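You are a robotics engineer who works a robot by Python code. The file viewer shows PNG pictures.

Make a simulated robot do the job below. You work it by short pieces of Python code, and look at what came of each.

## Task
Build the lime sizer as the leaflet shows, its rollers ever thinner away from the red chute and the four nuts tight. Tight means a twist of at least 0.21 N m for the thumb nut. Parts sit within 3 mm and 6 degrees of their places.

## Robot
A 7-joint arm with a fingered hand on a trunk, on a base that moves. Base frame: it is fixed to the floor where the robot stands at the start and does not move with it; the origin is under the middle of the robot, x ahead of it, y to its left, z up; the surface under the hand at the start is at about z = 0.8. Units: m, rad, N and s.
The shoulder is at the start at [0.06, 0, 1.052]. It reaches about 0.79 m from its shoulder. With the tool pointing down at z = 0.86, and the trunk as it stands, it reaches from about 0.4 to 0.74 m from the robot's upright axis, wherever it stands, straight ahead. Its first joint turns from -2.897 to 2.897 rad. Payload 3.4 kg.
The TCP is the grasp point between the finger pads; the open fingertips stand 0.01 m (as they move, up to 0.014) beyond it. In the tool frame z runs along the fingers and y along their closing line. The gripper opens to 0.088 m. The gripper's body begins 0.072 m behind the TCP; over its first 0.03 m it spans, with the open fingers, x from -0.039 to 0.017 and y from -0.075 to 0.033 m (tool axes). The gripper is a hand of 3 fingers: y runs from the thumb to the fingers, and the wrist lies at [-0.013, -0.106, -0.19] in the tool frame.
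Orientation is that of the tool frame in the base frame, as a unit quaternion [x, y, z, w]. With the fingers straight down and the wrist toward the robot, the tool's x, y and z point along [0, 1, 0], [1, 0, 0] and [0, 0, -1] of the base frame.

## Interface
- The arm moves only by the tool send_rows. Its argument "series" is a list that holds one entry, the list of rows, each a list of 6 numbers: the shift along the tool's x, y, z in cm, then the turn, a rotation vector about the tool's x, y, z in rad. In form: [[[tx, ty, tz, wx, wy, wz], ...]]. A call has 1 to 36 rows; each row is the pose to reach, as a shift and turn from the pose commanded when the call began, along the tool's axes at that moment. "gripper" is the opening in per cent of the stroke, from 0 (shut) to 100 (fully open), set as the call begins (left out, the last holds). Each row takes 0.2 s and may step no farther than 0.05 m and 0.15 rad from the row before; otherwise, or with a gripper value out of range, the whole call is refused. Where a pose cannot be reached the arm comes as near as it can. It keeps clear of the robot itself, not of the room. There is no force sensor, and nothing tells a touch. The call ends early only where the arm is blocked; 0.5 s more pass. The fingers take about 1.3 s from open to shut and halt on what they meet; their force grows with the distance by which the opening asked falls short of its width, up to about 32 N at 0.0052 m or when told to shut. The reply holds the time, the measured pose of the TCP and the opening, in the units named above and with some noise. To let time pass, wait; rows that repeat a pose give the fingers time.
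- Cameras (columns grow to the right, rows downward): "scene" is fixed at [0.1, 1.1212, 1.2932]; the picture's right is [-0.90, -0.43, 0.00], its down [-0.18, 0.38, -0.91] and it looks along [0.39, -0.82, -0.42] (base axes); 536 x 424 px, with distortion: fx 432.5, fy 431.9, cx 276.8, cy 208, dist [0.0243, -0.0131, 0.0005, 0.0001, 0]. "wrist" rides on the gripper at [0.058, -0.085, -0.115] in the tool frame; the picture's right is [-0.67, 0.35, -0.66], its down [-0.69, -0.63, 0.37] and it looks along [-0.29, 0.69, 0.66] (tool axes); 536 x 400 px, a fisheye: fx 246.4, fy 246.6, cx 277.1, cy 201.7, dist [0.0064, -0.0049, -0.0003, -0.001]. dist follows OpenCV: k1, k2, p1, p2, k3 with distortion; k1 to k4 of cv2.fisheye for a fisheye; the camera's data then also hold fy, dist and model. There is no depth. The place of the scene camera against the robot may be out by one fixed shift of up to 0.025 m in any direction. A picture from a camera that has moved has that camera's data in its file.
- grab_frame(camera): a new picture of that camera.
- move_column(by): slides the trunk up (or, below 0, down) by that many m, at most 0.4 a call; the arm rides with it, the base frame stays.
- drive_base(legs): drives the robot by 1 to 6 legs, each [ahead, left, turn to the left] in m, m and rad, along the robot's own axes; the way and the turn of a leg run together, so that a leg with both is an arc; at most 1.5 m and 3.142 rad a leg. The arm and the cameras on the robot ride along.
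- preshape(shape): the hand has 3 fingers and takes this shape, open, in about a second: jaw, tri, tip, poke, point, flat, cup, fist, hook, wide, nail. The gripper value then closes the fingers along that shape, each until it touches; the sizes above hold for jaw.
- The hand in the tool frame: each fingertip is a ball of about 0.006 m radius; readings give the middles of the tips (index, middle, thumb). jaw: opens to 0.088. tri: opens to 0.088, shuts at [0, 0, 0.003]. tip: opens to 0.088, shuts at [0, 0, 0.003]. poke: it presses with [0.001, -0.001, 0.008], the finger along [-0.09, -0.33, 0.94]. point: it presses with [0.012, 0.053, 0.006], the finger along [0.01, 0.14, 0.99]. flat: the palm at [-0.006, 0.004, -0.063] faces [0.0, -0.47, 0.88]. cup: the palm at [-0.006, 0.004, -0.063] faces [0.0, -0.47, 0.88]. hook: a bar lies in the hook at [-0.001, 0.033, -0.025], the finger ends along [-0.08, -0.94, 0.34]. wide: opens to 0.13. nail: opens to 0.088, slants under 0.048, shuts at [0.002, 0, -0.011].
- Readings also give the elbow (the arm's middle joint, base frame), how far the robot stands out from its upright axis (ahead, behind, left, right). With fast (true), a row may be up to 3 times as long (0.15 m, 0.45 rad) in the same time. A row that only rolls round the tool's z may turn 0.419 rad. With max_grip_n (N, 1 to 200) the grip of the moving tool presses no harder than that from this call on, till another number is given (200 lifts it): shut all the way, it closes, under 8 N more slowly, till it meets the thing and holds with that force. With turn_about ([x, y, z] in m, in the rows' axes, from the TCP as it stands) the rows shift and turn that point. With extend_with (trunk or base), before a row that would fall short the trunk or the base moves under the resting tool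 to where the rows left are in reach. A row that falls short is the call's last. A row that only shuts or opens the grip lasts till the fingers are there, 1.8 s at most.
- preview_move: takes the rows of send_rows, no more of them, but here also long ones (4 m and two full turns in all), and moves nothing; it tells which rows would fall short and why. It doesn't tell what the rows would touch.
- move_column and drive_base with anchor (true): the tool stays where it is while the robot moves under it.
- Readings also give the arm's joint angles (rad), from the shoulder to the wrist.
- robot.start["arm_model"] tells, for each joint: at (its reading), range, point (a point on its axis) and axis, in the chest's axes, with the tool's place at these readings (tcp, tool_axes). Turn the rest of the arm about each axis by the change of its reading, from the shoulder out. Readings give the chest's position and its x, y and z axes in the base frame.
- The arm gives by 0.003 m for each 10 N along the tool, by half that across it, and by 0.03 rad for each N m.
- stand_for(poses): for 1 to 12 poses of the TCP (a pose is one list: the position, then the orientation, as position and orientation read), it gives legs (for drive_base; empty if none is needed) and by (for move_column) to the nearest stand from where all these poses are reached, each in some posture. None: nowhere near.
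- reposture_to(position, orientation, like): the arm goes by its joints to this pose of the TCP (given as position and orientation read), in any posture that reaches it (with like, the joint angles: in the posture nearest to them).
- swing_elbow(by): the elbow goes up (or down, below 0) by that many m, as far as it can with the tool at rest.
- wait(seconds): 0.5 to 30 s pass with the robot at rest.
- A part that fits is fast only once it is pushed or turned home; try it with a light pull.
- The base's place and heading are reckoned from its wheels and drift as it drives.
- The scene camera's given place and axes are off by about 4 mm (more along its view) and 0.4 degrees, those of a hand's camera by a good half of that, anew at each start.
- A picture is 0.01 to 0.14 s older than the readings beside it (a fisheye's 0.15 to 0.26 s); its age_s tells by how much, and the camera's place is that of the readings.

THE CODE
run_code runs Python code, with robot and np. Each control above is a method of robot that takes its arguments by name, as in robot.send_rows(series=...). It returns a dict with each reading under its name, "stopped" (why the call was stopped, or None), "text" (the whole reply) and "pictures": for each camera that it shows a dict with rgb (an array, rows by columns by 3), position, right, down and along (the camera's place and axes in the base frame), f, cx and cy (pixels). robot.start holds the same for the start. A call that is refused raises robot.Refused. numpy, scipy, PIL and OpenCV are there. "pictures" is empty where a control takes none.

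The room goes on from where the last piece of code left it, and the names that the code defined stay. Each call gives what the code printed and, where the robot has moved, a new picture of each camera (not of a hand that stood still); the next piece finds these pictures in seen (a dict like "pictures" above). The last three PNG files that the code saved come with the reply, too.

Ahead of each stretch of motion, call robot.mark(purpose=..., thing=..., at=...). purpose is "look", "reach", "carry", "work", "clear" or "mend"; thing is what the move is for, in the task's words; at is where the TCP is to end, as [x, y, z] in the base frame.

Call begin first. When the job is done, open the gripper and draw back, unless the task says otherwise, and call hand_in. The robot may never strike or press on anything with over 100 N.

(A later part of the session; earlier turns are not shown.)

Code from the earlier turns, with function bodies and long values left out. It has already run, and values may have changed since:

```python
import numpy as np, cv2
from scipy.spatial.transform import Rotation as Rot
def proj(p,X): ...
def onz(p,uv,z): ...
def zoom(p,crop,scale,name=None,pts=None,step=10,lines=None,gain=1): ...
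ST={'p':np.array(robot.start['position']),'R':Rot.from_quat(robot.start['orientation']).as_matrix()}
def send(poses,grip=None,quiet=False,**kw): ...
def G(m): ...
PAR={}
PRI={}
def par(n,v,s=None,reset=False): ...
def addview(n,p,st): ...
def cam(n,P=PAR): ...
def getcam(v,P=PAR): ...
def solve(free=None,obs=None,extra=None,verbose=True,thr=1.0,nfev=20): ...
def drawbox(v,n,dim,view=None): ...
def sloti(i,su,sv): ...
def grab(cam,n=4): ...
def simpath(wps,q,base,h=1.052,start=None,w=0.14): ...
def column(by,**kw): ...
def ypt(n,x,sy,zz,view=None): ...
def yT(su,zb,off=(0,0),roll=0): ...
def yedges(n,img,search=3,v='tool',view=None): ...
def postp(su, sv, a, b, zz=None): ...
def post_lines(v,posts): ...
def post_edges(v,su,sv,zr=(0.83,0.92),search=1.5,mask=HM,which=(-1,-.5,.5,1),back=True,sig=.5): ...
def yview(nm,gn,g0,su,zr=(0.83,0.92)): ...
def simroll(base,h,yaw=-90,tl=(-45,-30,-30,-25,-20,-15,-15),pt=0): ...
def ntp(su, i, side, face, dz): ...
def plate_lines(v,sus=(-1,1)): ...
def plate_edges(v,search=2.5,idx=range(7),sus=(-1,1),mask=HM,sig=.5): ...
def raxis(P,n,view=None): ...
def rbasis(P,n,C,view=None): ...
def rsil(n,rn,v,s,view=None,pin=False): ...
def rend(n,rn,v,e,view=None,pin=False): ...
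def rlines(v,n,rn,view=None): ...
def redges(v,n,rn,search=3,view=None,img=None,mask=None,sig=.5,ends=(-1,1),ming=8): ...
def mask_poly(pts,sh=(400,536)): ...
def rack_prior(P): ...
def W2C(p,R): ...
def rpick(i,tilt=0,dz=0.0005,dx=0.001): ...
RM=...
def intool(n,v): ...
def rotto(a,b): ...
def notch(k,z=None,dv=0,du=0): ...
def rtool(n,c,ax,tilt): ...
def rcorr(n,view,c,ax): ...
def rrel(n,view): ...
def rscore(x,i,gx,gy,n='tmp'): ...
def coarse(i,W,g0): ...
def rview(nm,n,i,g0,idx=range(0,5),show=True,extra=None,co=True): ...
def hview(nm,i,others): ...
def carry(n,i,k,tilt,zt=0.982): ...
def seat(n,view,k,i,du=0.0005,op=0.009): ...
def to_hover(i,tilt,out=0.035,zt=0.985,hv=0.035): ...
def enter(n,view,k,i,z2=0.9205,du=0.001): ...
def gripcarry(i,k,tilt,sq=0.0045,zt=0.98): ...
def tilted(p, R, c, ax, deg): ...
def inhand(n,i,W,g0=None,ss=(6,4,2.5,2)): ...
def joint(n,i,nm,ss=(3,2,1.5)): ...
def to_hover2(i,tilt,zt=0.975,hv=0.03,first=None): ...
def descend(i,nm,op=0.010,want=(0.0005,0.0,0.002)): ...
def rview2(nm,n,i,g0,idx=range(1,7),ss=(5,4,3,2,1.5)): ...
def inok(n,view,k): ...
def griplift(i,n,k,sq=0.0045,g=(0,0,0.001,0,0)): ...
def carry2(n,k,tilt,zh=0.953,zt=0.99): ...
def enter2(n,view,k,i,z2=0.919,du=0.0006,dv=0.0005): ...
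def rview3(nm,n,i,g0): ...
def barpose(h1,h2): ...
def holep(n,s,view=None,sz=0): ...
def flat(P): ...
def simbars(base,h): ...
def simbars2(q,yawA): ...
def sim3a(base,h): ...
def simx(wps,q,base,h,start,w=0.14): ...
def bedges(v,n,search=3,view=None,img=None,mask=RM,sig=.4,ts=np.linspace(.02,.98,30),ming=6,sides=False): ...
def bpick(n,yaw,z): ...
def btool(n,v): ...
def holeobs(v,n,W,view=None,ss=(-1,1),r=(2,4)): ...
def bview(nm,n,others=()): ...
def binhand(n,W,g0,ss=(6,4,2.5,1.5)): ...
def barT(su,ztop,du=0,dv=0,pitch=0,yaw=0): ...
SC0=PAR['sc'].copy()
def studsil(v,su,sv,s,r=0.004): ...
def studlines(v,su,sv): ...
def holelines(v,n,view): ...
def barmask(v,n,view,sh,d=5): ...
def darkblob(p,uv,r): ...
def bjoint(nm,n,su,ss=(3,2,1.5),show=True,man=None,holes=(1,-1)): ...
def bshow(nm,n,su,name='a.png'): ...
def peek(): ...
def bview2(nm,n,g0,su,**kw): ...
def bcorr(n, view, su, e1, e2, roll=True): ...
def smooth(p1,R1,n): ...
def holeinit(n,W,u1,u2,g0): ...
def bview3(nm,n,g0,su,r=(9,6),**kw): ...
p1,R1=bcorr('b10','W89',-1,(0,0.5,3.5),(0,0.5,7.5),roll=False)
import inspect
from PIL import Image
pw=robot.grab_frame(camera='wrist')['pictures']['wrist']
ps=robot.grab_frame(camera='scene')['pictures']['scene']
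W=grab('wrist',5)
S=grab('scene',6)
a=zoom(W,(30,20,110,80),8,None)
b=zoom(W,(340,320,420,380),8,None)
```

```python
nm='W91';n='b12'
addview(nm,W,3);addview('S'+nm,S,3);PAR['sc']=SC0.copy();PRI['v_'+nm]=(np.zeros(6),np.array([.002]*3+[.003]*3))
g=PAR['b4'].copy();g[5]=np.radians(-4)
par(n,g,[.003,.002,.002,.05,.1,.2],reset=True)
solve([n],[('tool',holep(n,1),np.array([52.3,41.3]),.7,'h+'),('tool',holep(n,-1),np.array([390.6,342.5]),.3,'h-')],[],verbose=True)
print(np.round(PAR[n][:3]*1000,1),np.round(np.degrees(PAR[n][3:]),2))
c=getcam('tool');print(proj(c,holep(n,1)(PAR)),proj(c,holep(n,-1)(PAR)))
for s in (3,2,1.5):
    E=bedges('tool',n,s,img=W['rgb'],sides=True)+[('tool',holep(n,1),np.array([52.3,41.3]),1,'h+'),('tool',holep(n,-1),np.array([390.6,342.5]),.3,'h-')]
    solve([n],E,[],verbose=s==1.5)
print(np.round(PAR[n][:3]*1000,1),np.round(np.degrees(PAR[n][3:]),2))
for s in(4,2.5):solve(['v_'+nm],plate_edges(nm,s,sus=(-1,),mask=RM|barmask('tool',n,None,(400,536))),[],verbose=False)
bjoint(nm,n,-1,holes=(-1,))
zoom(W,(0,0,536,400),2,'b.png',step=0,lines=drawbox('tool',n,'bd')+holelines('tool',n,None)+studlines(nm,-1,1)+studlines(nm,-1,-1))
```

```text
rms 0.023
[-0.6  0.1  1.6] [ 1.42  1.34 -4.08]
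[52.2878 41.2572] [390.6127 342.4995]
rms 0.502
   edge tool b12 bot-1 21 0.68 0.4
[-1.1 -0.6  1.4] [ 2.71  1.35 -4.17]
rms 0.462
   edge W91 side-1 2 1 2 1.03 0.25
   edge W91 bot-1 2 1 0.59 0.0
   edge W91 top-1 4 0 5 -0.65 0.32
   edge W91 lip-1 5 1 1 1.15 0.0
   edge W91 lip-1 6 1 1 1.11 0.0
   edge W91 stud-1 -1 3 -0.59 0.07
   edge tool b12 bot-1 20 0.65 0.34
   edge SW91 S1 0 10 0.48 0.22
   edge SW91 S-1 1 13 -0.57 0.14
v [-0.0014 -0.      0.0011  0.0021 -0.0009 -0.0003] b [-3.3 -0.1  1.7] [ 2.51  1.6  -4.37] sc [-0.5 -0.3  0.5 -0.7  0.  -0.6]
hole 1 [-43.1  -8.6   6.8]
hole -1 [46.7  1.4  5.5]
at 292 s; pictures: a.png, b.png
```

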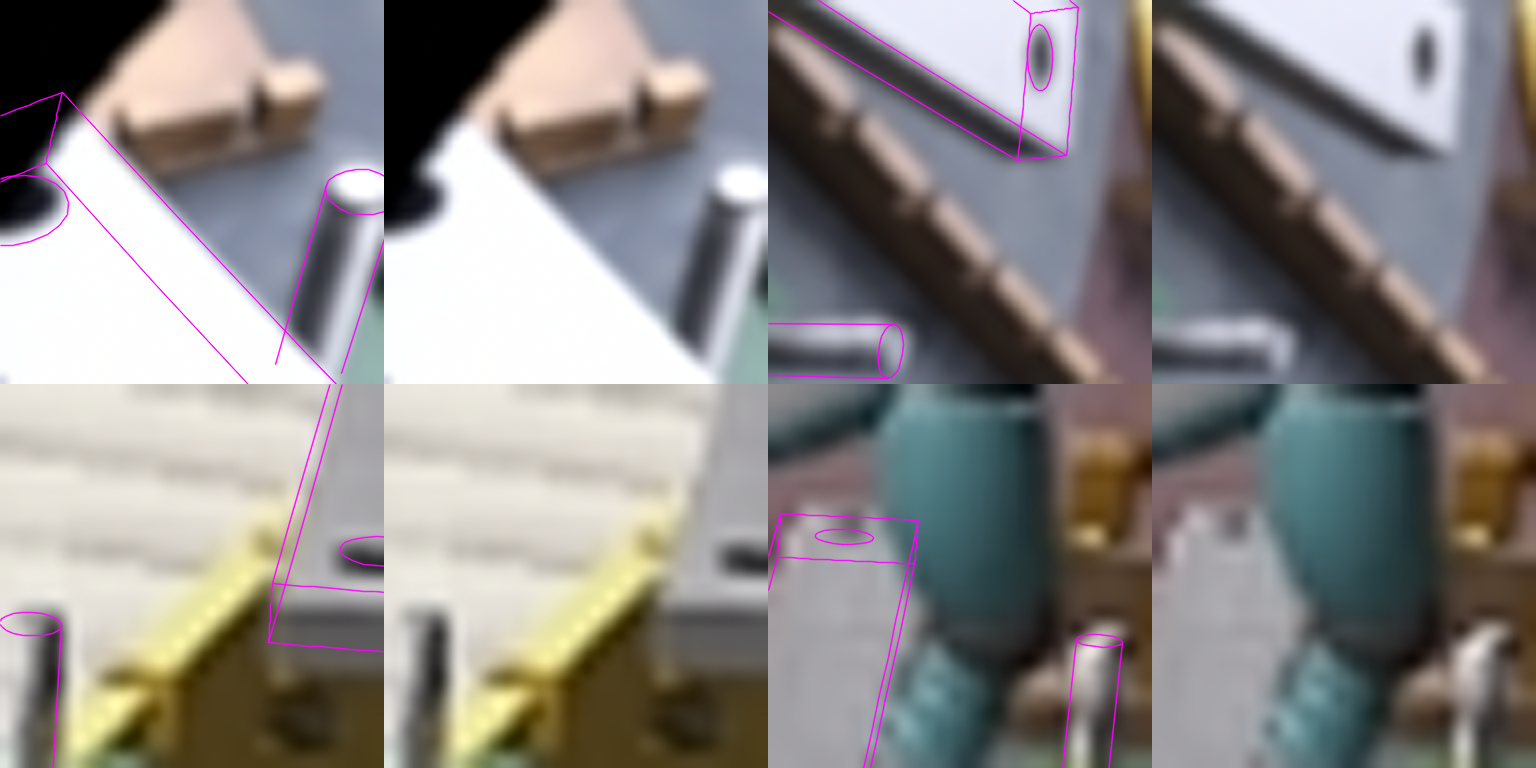

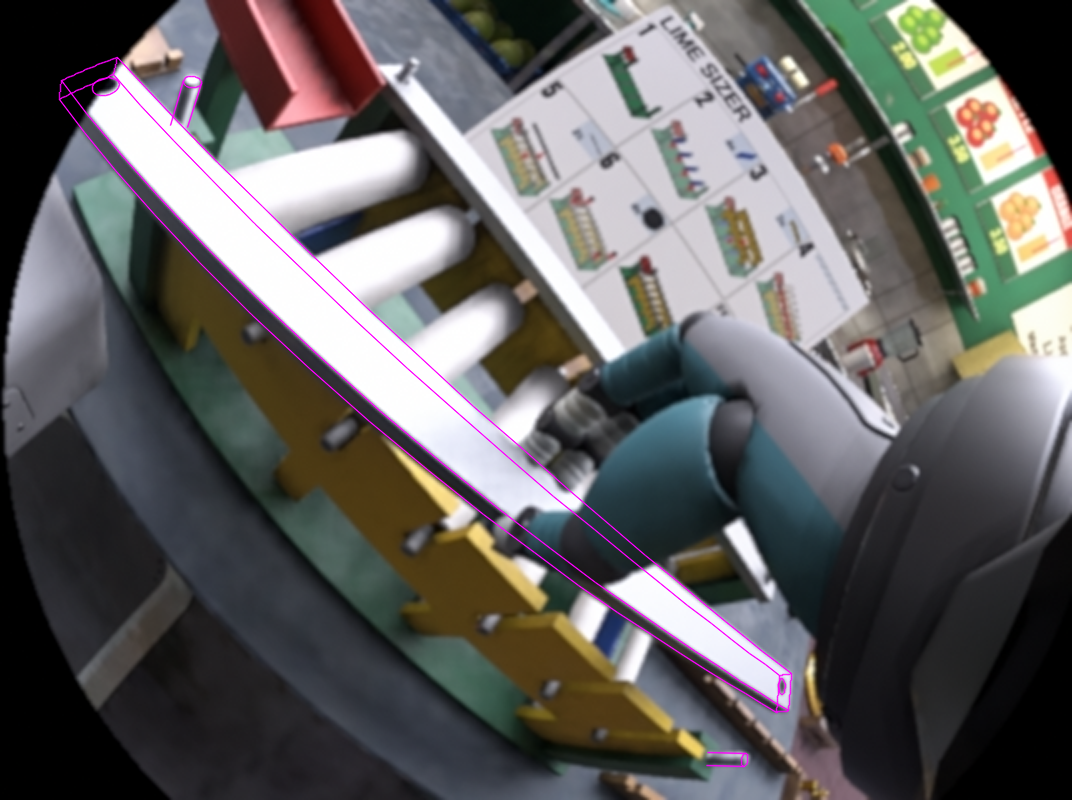

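```python
PAR['b12'][0]=-0.0012
p1,R1=bcorr('b12','W91',-1,(0,0,5),(0,0,8),roll=False)
print(p1-ST['p'],np.degrees(Rot.from_matrix(R1@ST['R'].T).as_rotvec()))
robot.mark(purpose='mend',thing='bar',at=p1.tolist())
send(smooth(p1,R1,9)+[(p1,R1)]*3)
print(ST['r']['fingertips'])
W,S=bview3('W92','b13',PAR['b12'],-1)
zoom(W,(0,0,536,400),2,'b.png',step=0,lines=drawbox('tool','b13','bd')+holelines('tool','b13',None)+studlines('W92',-1,1)+studlines('W92',-1,-1))
```

```text
[-0.0012  0.0016  0.0004] [ -0.5943  -0.0708 -12.7455]
t 294.2 stopped None pos [0.3363, 0.1253, 0.965] cmd [0.336  0.1261 0.9659] dp mm [ 0.3 -0.8 -0.9] drot deg [-0.12  0.27  0.15] gap 0.0114 
 q [0.204, -0.283, -1.084, 2.489, 0.672, 0.604, -1.742] base [0.114, 0.3705, -0.015] chest [0.1108, 0.3699, 1.087]
[[0.0053, 0.0129, 0.0033], [-0.0106, 0.0128, 0.0031], [0.002, -0.0171, 0.0028]]
[55.0541 49.3669] [394.9833 337.932 ]
rms 0.237
[-13.3   7.3   4.1] [ 2.51  1.76 -5.59]
rms 0.784
   edge W92 lip-1 0 -1 1 -0.77 0.0
   edge W92 bot-1 1 1 -1.1 0.0
   edge W92 side-1 2 1 2 0.77 0.41
   edge W92 bot-1 2 1 0.72 0.0
   edge W92 stud-1 1 1 -1.19 0.0
   edge W92 stud1 -1 1 1.08 0.0
   edge tool b13 bot-1 7 -0.92 0.57
   tool hole1 [60.8 54.1] [ 0.5 -1.7]
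   tool hole-1 [396.7 346.7] [ 4.2 -1.7]
   edge SW92 S-1 0 7 0.56 0.79
   SW92 Shole1 [338.6 175.7] [0.2 2.3]
   edge SW92 Stop 3 -0.55 0.14
v [-0.0011  0.0015  0.0004 -0.0023 -0.0002  0.002 ] b [-19.1   0.7  -2.7] [ 9.19  0.55 -4.65] sc [ 0.1  0.1 -0.3  0.4 -0.   0.2]
hole 1 [ -4.1 -17.2   5.8]
hole -1 [ -0.9 -17.1  15. ]
at 294 s; pictures: scene, wrist, a.png, b.png
```

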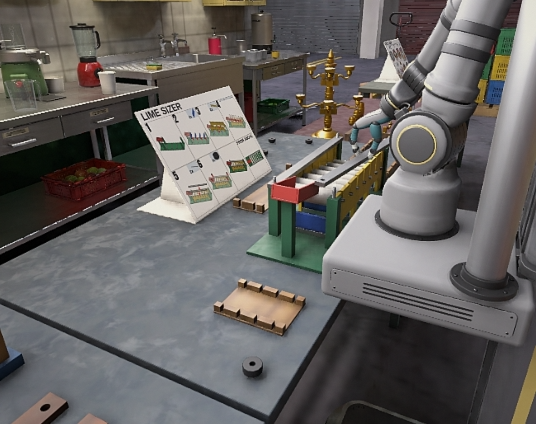

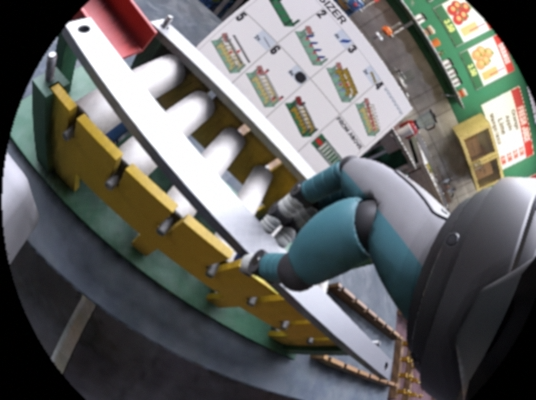

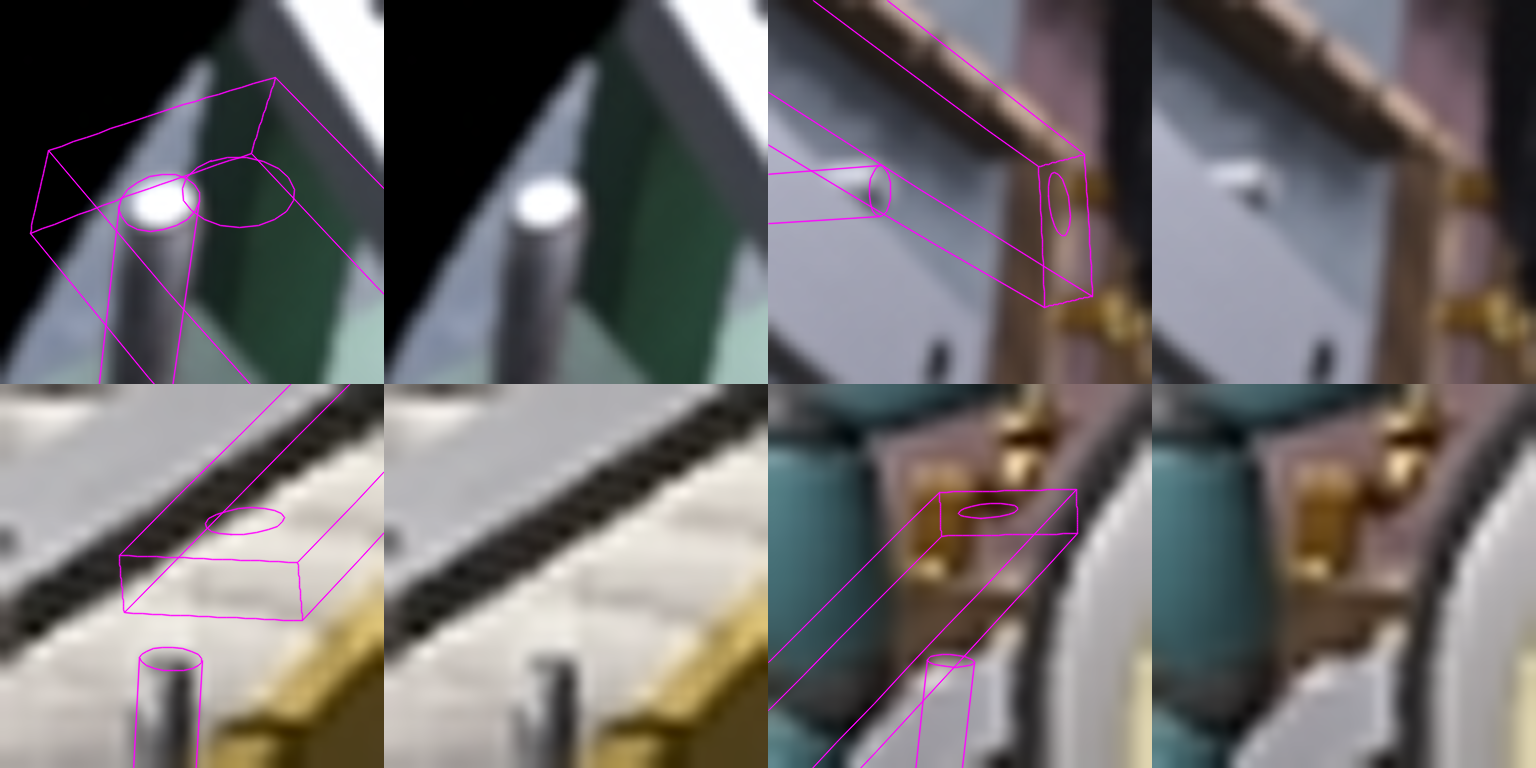

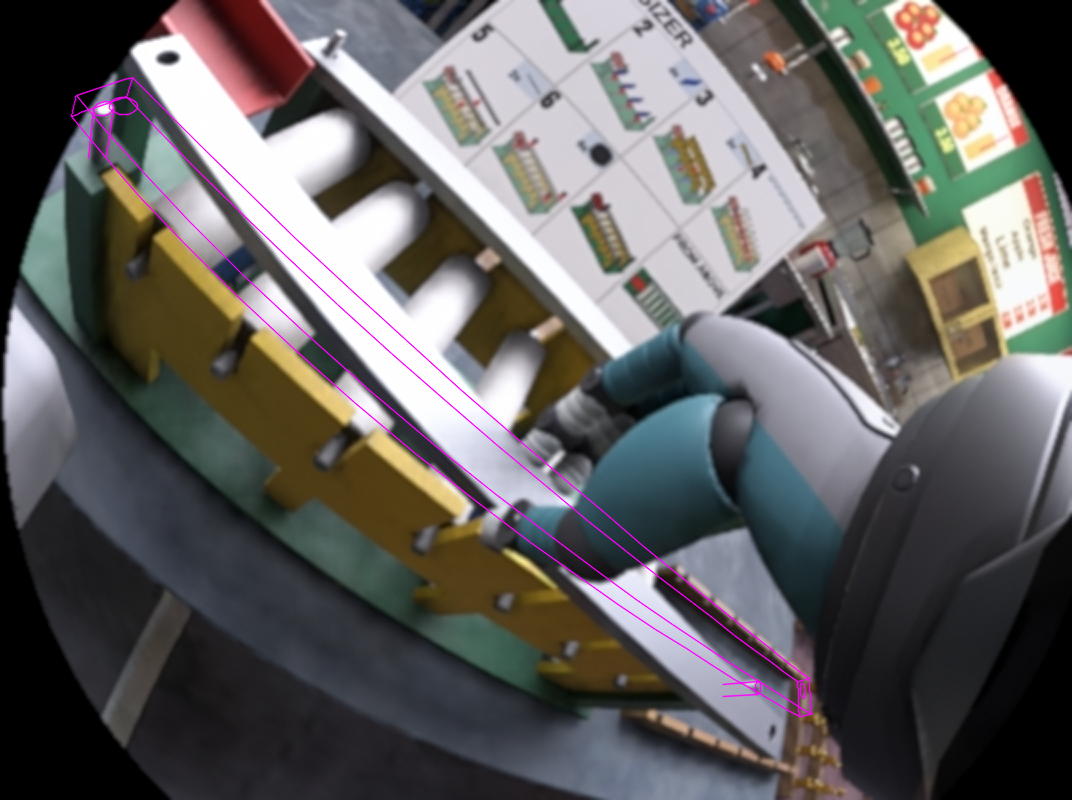

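```python
W=grab('wrist',5);S=grab('scene',6)
nm='W92';n='b13'
addview(nm,W,3);addview('S'+nm,S,3);PAR['sc']=SC0.copy();PAR['v_'+nm][:]=0;PRI['v_'+nm]=(np.zeros(6),np.array([.002]*3+[.003]*3))
u1=darkblob(W,(84,29),6);u2=darkblob(W,(386,366),4);print(u1,u2)
g=PAR['b4'].copy();g[5]=np.radians(5)
holeinit(n,W,u1,u2,g)
for s in(4,2.5):solve(['v_'+nm],plate_edges(nm,s,sus=(-1,),mask=RM|barmask('tool',n,None,(400,536))),[],verbose=False)
bjoint(nm,n,-1)
zoom(W,(0,0,536,400),2,'b.png',step=0,lines=drawbox('tool',n,'bd')+holelines('tool',n,None)+studlines(nm,-1,1)+studlines(nm,-1,-1))
zoom(S,(265,110,405,220),8,'c.png')
r=robot.grab_frame(camera='wrist');print(r['text'][:600])
```

```text
[87.758  28.2279] [385.9113 364.4741]
rms 0.052
[-2.5 -0.8  1.3] [1.4  2.08 3.41]
rms 0.455
   edge W92 lip-1 0 -1 1 -1.08 0.0
   edge W92 lip-1 1 -1 1 -0.49 0.0
   edge W92 side-1 1 -1 4 -0.55 0.22
   edge W92 side-1 1 1 3 -0.53 0.41
   edge W92 side-1 2 1 3 1.04 0.47
   edge W92 bot-1 2 1 0.6 0.0
   edge W92 stud1 -1 2 1.07 0.13
   edge tool b13 bot-1 21 0.69 0.44
   edge tool b13 end1 1 0.6 0.0
   tool hole-1 [385.8 365.1] [1.  2.1]
v [-0.0013  0.0015  0.0005 -0.0016 -0.0032  0.0006] b [ 0.5 -1.7  0.9] [0.95 1.3  4.18] sc [ 0.3  0.1 -0.1  0.2 -0.1  0.4]
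hole 1 [27.3  0.4  3.9]
hole -1 [-32.1   4.7   8.3]
taken
at 294 s; pictures: a.png, b.png, c.png
```

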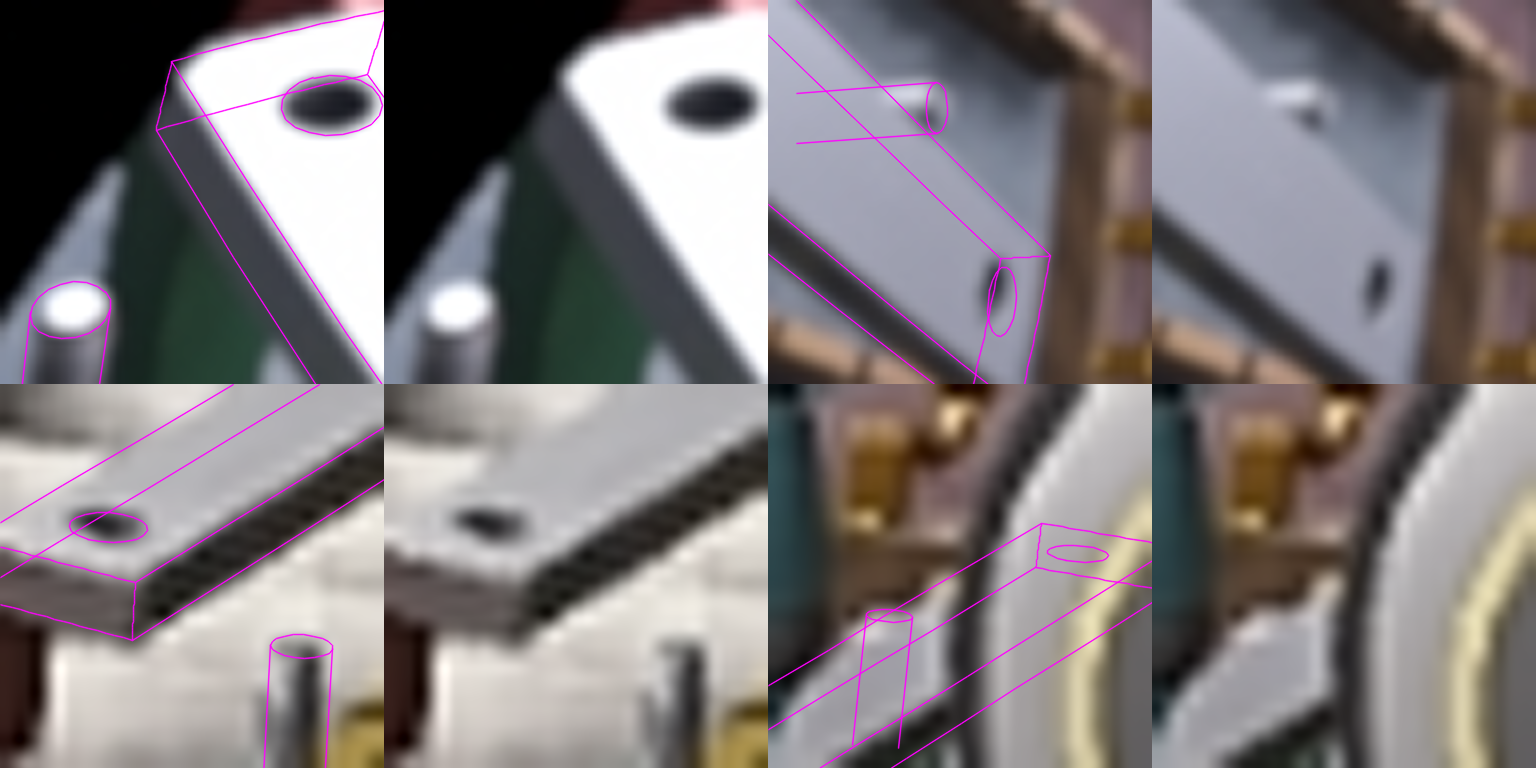

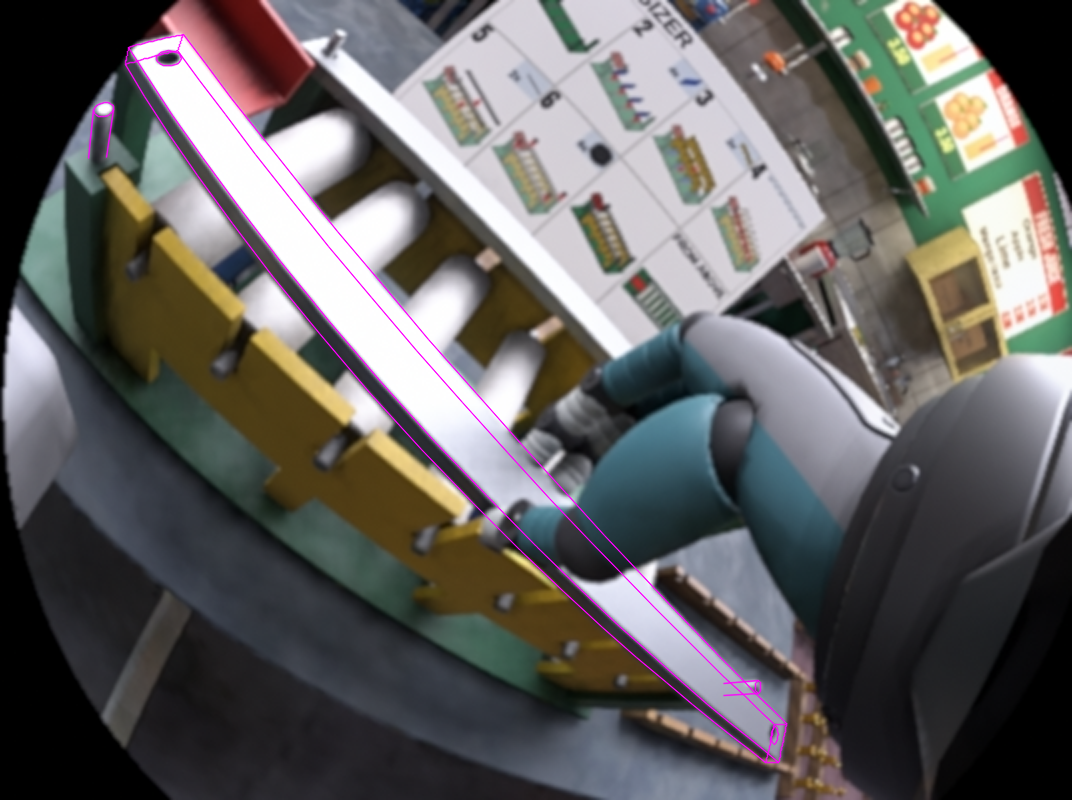

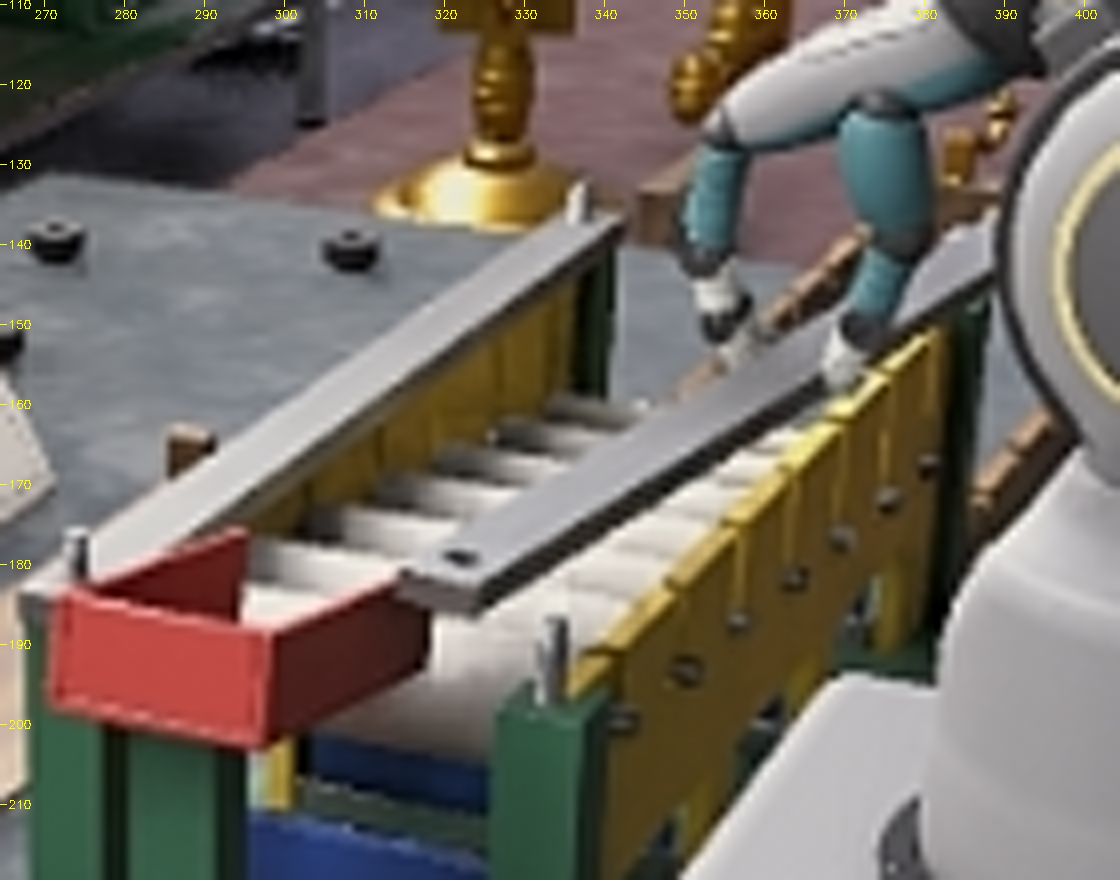

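```python
PAR['bx']=PAR['b13'].copy();PAR['bx'][[0,1,5]]=[-0.0003,0,0.0];PRI['bx']=PRI['b13']
p1,R1=bcorr('bx','W92',-1,(0,0,6),(0,0,9),roll=False)
print(p1-ST['p'],np.degrees(Rot.from_matrix(R1@ST['R'].T).as_rotvec()))
robot.mark(purpose='mend',thing='bar',at=p1.tolist())
send(smooth(p1,R1,5)+[(p1,R1)]*4,G(0.0175))
print(ST['r']['fingertips'])
W=grab('wrist',5);zoom(W,(0,0,536,400),2,'b.png',step=20)
```

```text
[ 0.0007 -0.0017  0.0013] [0.3065 0.0191 4.2114]
t 296.1 stopped None pos [0.3355, 0.1223, 0.9679] cmd [0.3367 0.1244 0.9671] dp mm [-1.2 -2.1  0.8] drot deg [-0.11 -0.11  0.33] gap 0.0158 
 q [0.138, -0.234, -1.164, 2.443, 0.702, 0.686, -1.827] base [0.114, 0.3705, -0.015] chest [0.1108, 0.37, 1.087]
[[0.0042, 0.0154, 0.0044], [-0.0095, 0.0143, 0.0043], [-0.0008, -0.0155, 0.0023]]
at 296 s; pictures: scene, wrist, b.png
```

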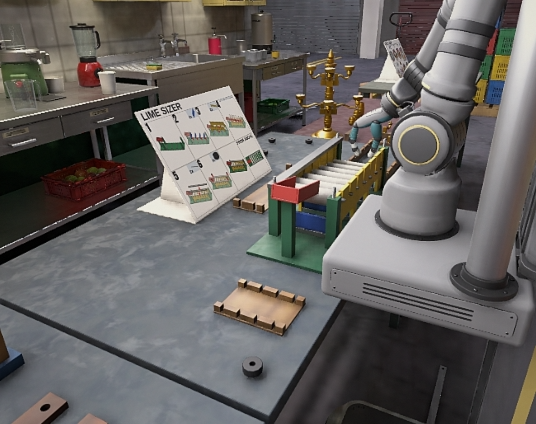

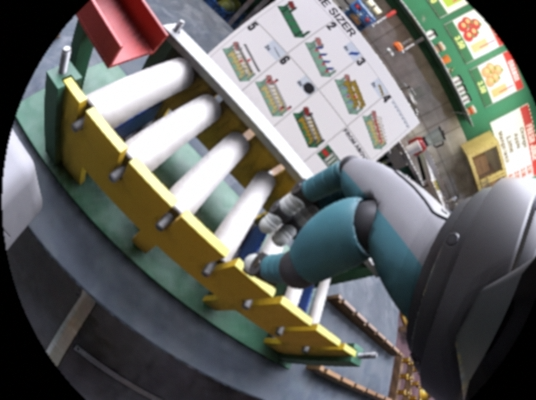

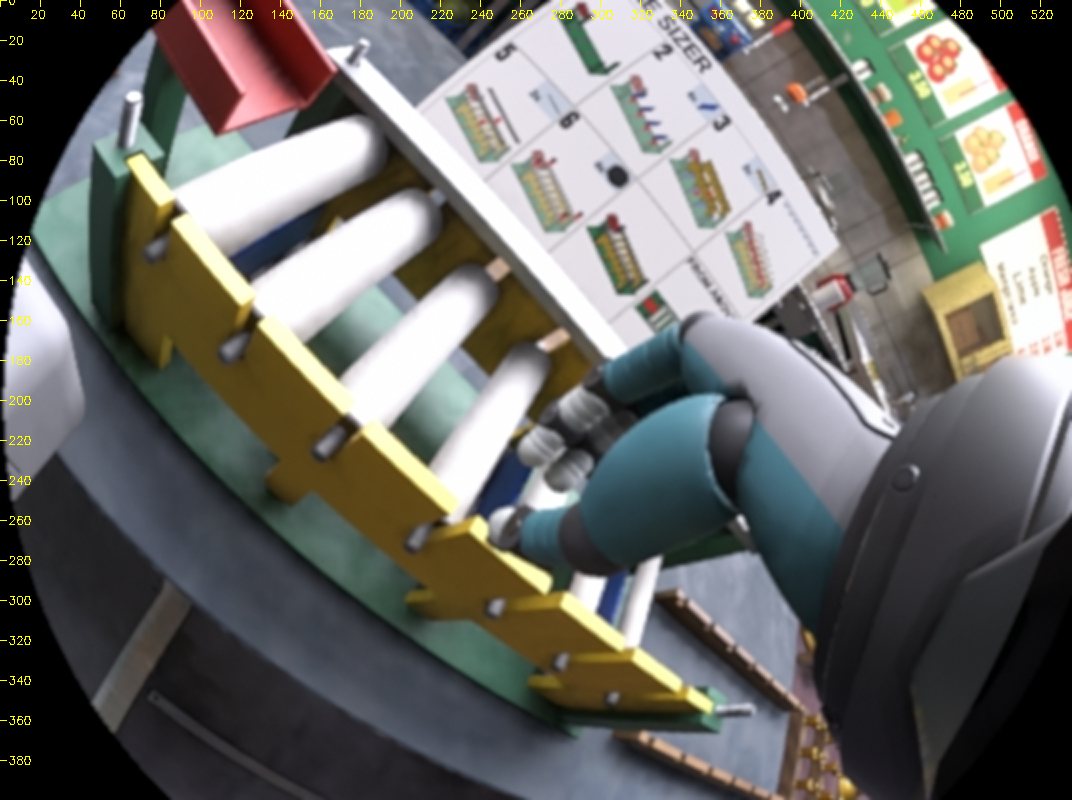

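```python
W=grab('wrist',8);S=grab('scene',8)
addview('W93',W,3);addview('SW93',S,3);PAR['sc']=SC0.copy();PRI['v_W93']=(np.zeros(6),np.array([.002]*3+[.003]*3))
for s in(4,2.5):solve(['v_W93'],plate_edges('W93',s,sus=(-1,),mask=RM),[],verbose=False)
zoom(W,(20,270,220,400),6,'a.png',gain=2,step=20)
zoom(S,(320,300,536,424),6,'b.png',gain=2,step=20)
print(robot.start['text'])
print(ST['r']['text'])
```

```text
time_s: 0.0
position: [0.4075, -0.1993, 1.1381]
orientation: [0.707, 0.707, 0.0, -0.001]
finger_gap: 0.0876
shape: jaw
fingertips: [[0.0046, 0.0486, 0.0019], [-0.0093, 0.0506, 0.0033], [-0.0003, -0.0498, 0.0016]]
joint angles: [0.609, -0.087, -0.105, 1.724, 0.466, 1.038, -0.86]
elbow: [0.0686, -0.0123, 1.3132]
trunk travel left (down, up): [-0.525, 0.065]
robot x, y, heading: [0.0002, -0.0042, 0.004]
stands out: [0.472, 0.245, 0.237, 0.265]
chest position: [-0.0007, -0.0001, 1.0507]
chest axes: [[1.0, 0.0, 0.0006], [0.0, 1.0, -0.0003], [-0.0006, 0.0003, 1.0]]
time_s: 296.1
position: [0.3355, 0.1223, 0.9679]
orientation: [0.72, 0.694, 0.001, 0.021]
finger_gap: 0.0158
shape: jaw
fingertips: [[0.0042, 0.0154, 0.0044], [-0.0095, 0.0143, 0.0043], [-0.0008, -0.0155, 0.0023]]
joint angles: [0.138, -0.234, -1.164, 2.443, 0.702, 0.686, -1.827]
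elbow: [0.1211, 0.345, 1.3439]
joints allow a turn about the tool's z of: [0.175, -3.142]
trunk travel left (down, up): [-0.561, 0.029]
robot x, y, heading: [0.114, 0.3705, -0.015]
stands out: [0.273, 0.264, 0.26, 0.298]
chest position: [0.1108, 0.37, 1.087]
chest axes: [[0.9999, -0.0106, 0.0009], [0.0106, 0.9999, -0.0002], [-0.0009, 0.0002, 1.0]]
at 296 s; pictures: a.png, b.png
```

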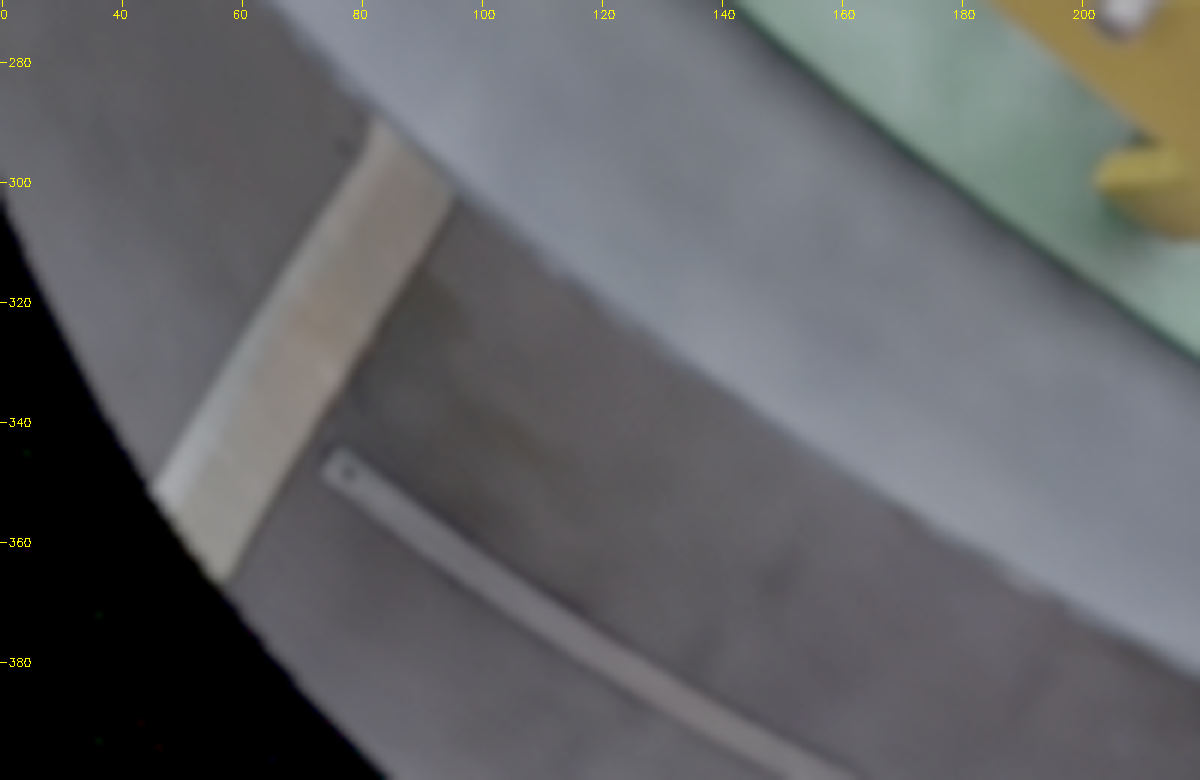

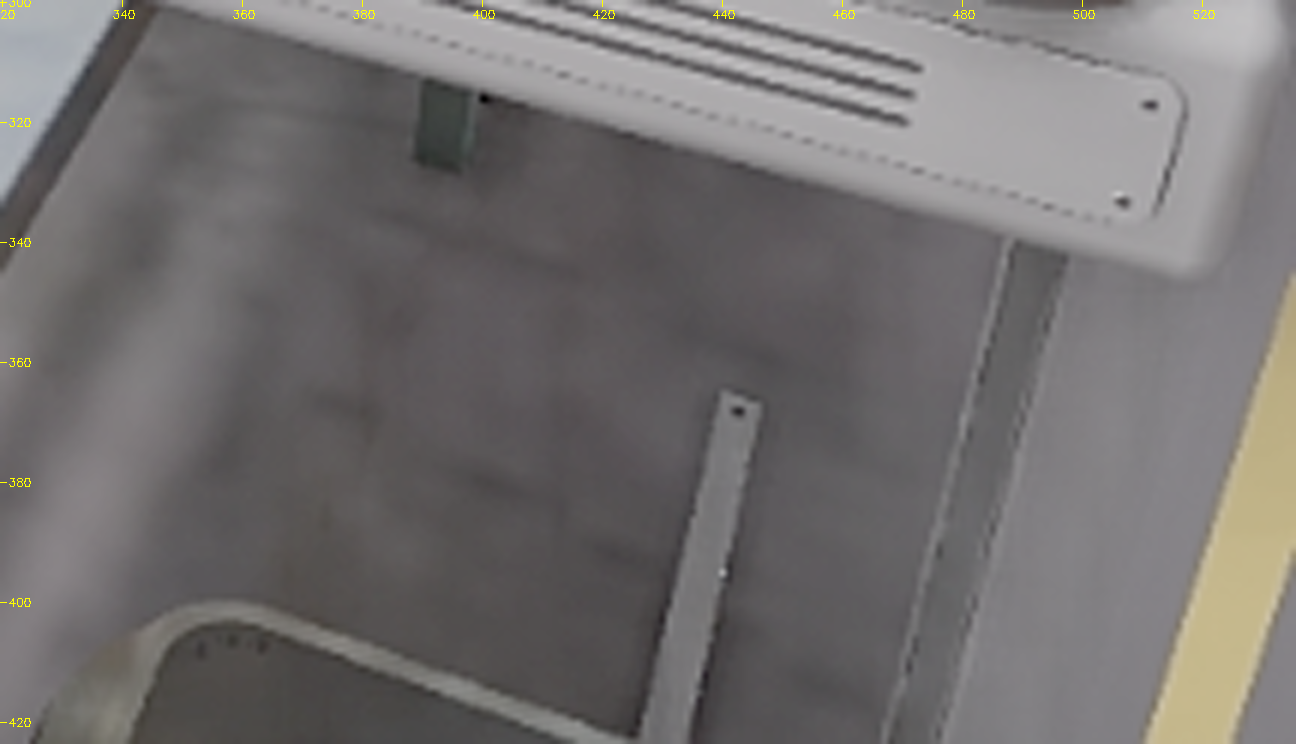

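```python
cw=cam('W93');cs=cam('SW93')
for c,uvs in ((cw,[(77.8,348.3),(120,376.5),(155,398)]),(cs,[(442.5,368.2),(436.5,395),(430.5,421)])):
    for uv in uvs: print(uv,np.round(onz(c,np.array(uv,float),0.008),3))
print('leg',onz(cs,np.array([393,327.5]),0))
print('base edge',[np.round(onz(cw,np.array(uv,float),0.0),3) for uv in [(95,302),(57,366)]])
```

```text
(77.8, 348.3) [0.08  0.115 0.008]
(120, 376.5) [ 0.079 -0.082  0.008]
(155, 398) [ 0.066 -0.255  0.008]
(442.5, 368.2) [ 0.061 -0.29   0.008]
(436.5, 395) [ 0.066 -0.147  0.008]
(430.5, 421) [ 0.07  -0.025  0.008]
leg [ 0.2841 -0.4527  0.    ]
base edge [array([0.285, 0.154, 0.   ]), array([-0.044,  0.151,  0.   ])]
at 296 s; pictures: none, as the robot has not moved
```

```python
zoom(W,(0,0,400,400),3,'a.png',step=0)
zoom(S,(240,110,420,290),6,'b.png',step=0,gain=1.3)
zoom(S,(0,0,536,424),2,'c.png',step=0,gain=1.8)
print(robot.start['arm_model'])
```

```text
{'at': [0.60912, -0.08657, -0.10489, 1.72439, 0.46548, 1.03795, -0.85975], 'range': [[-2.86234, 2.86234], [-1.46608, 2.05949], [-2.56563, 2.56563], [0.03491, 2.56563], [-2.86234, 2.86234], [-2.00713, 2.00713], [-3.00197, 3.00197]], 'point': [[0.0605, -0.0002, -0.1532], [0.0606, -0.0003, 0.0003], [0.0551, 0.0036, 0.0781], [0.068, -0.0098, 0.2627], [0.1446, -0.0764, 0.2901], [0.304, -0.2143, 0.2757], [0.3461, -0.2143, 0.2198]], 'axis': [[-0.0006, 0.0003, -1.0], [0.5722, 0.8201, -0.0001], [-0.0704, 0.0492, 0.9963], [0.6545, 0.756, 0.0089], [0.7547, -0.6526, -0.0679], [0.6053, 0.6526, 0.4557], [0.6013, 0.0002, -0.799]], 'slides': [False, False, False, False, False, False, False], 'tcp': [0.4098, -0.2016, 0.0859], 'tool_axes': [[-0.0001, 1.0, 0.0002], [1.0, 0.0001, -0.0006], [-0.0006, 0.0002, -1.0]]}
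at 296 s; pictures: a.png, b.png, c.png
```

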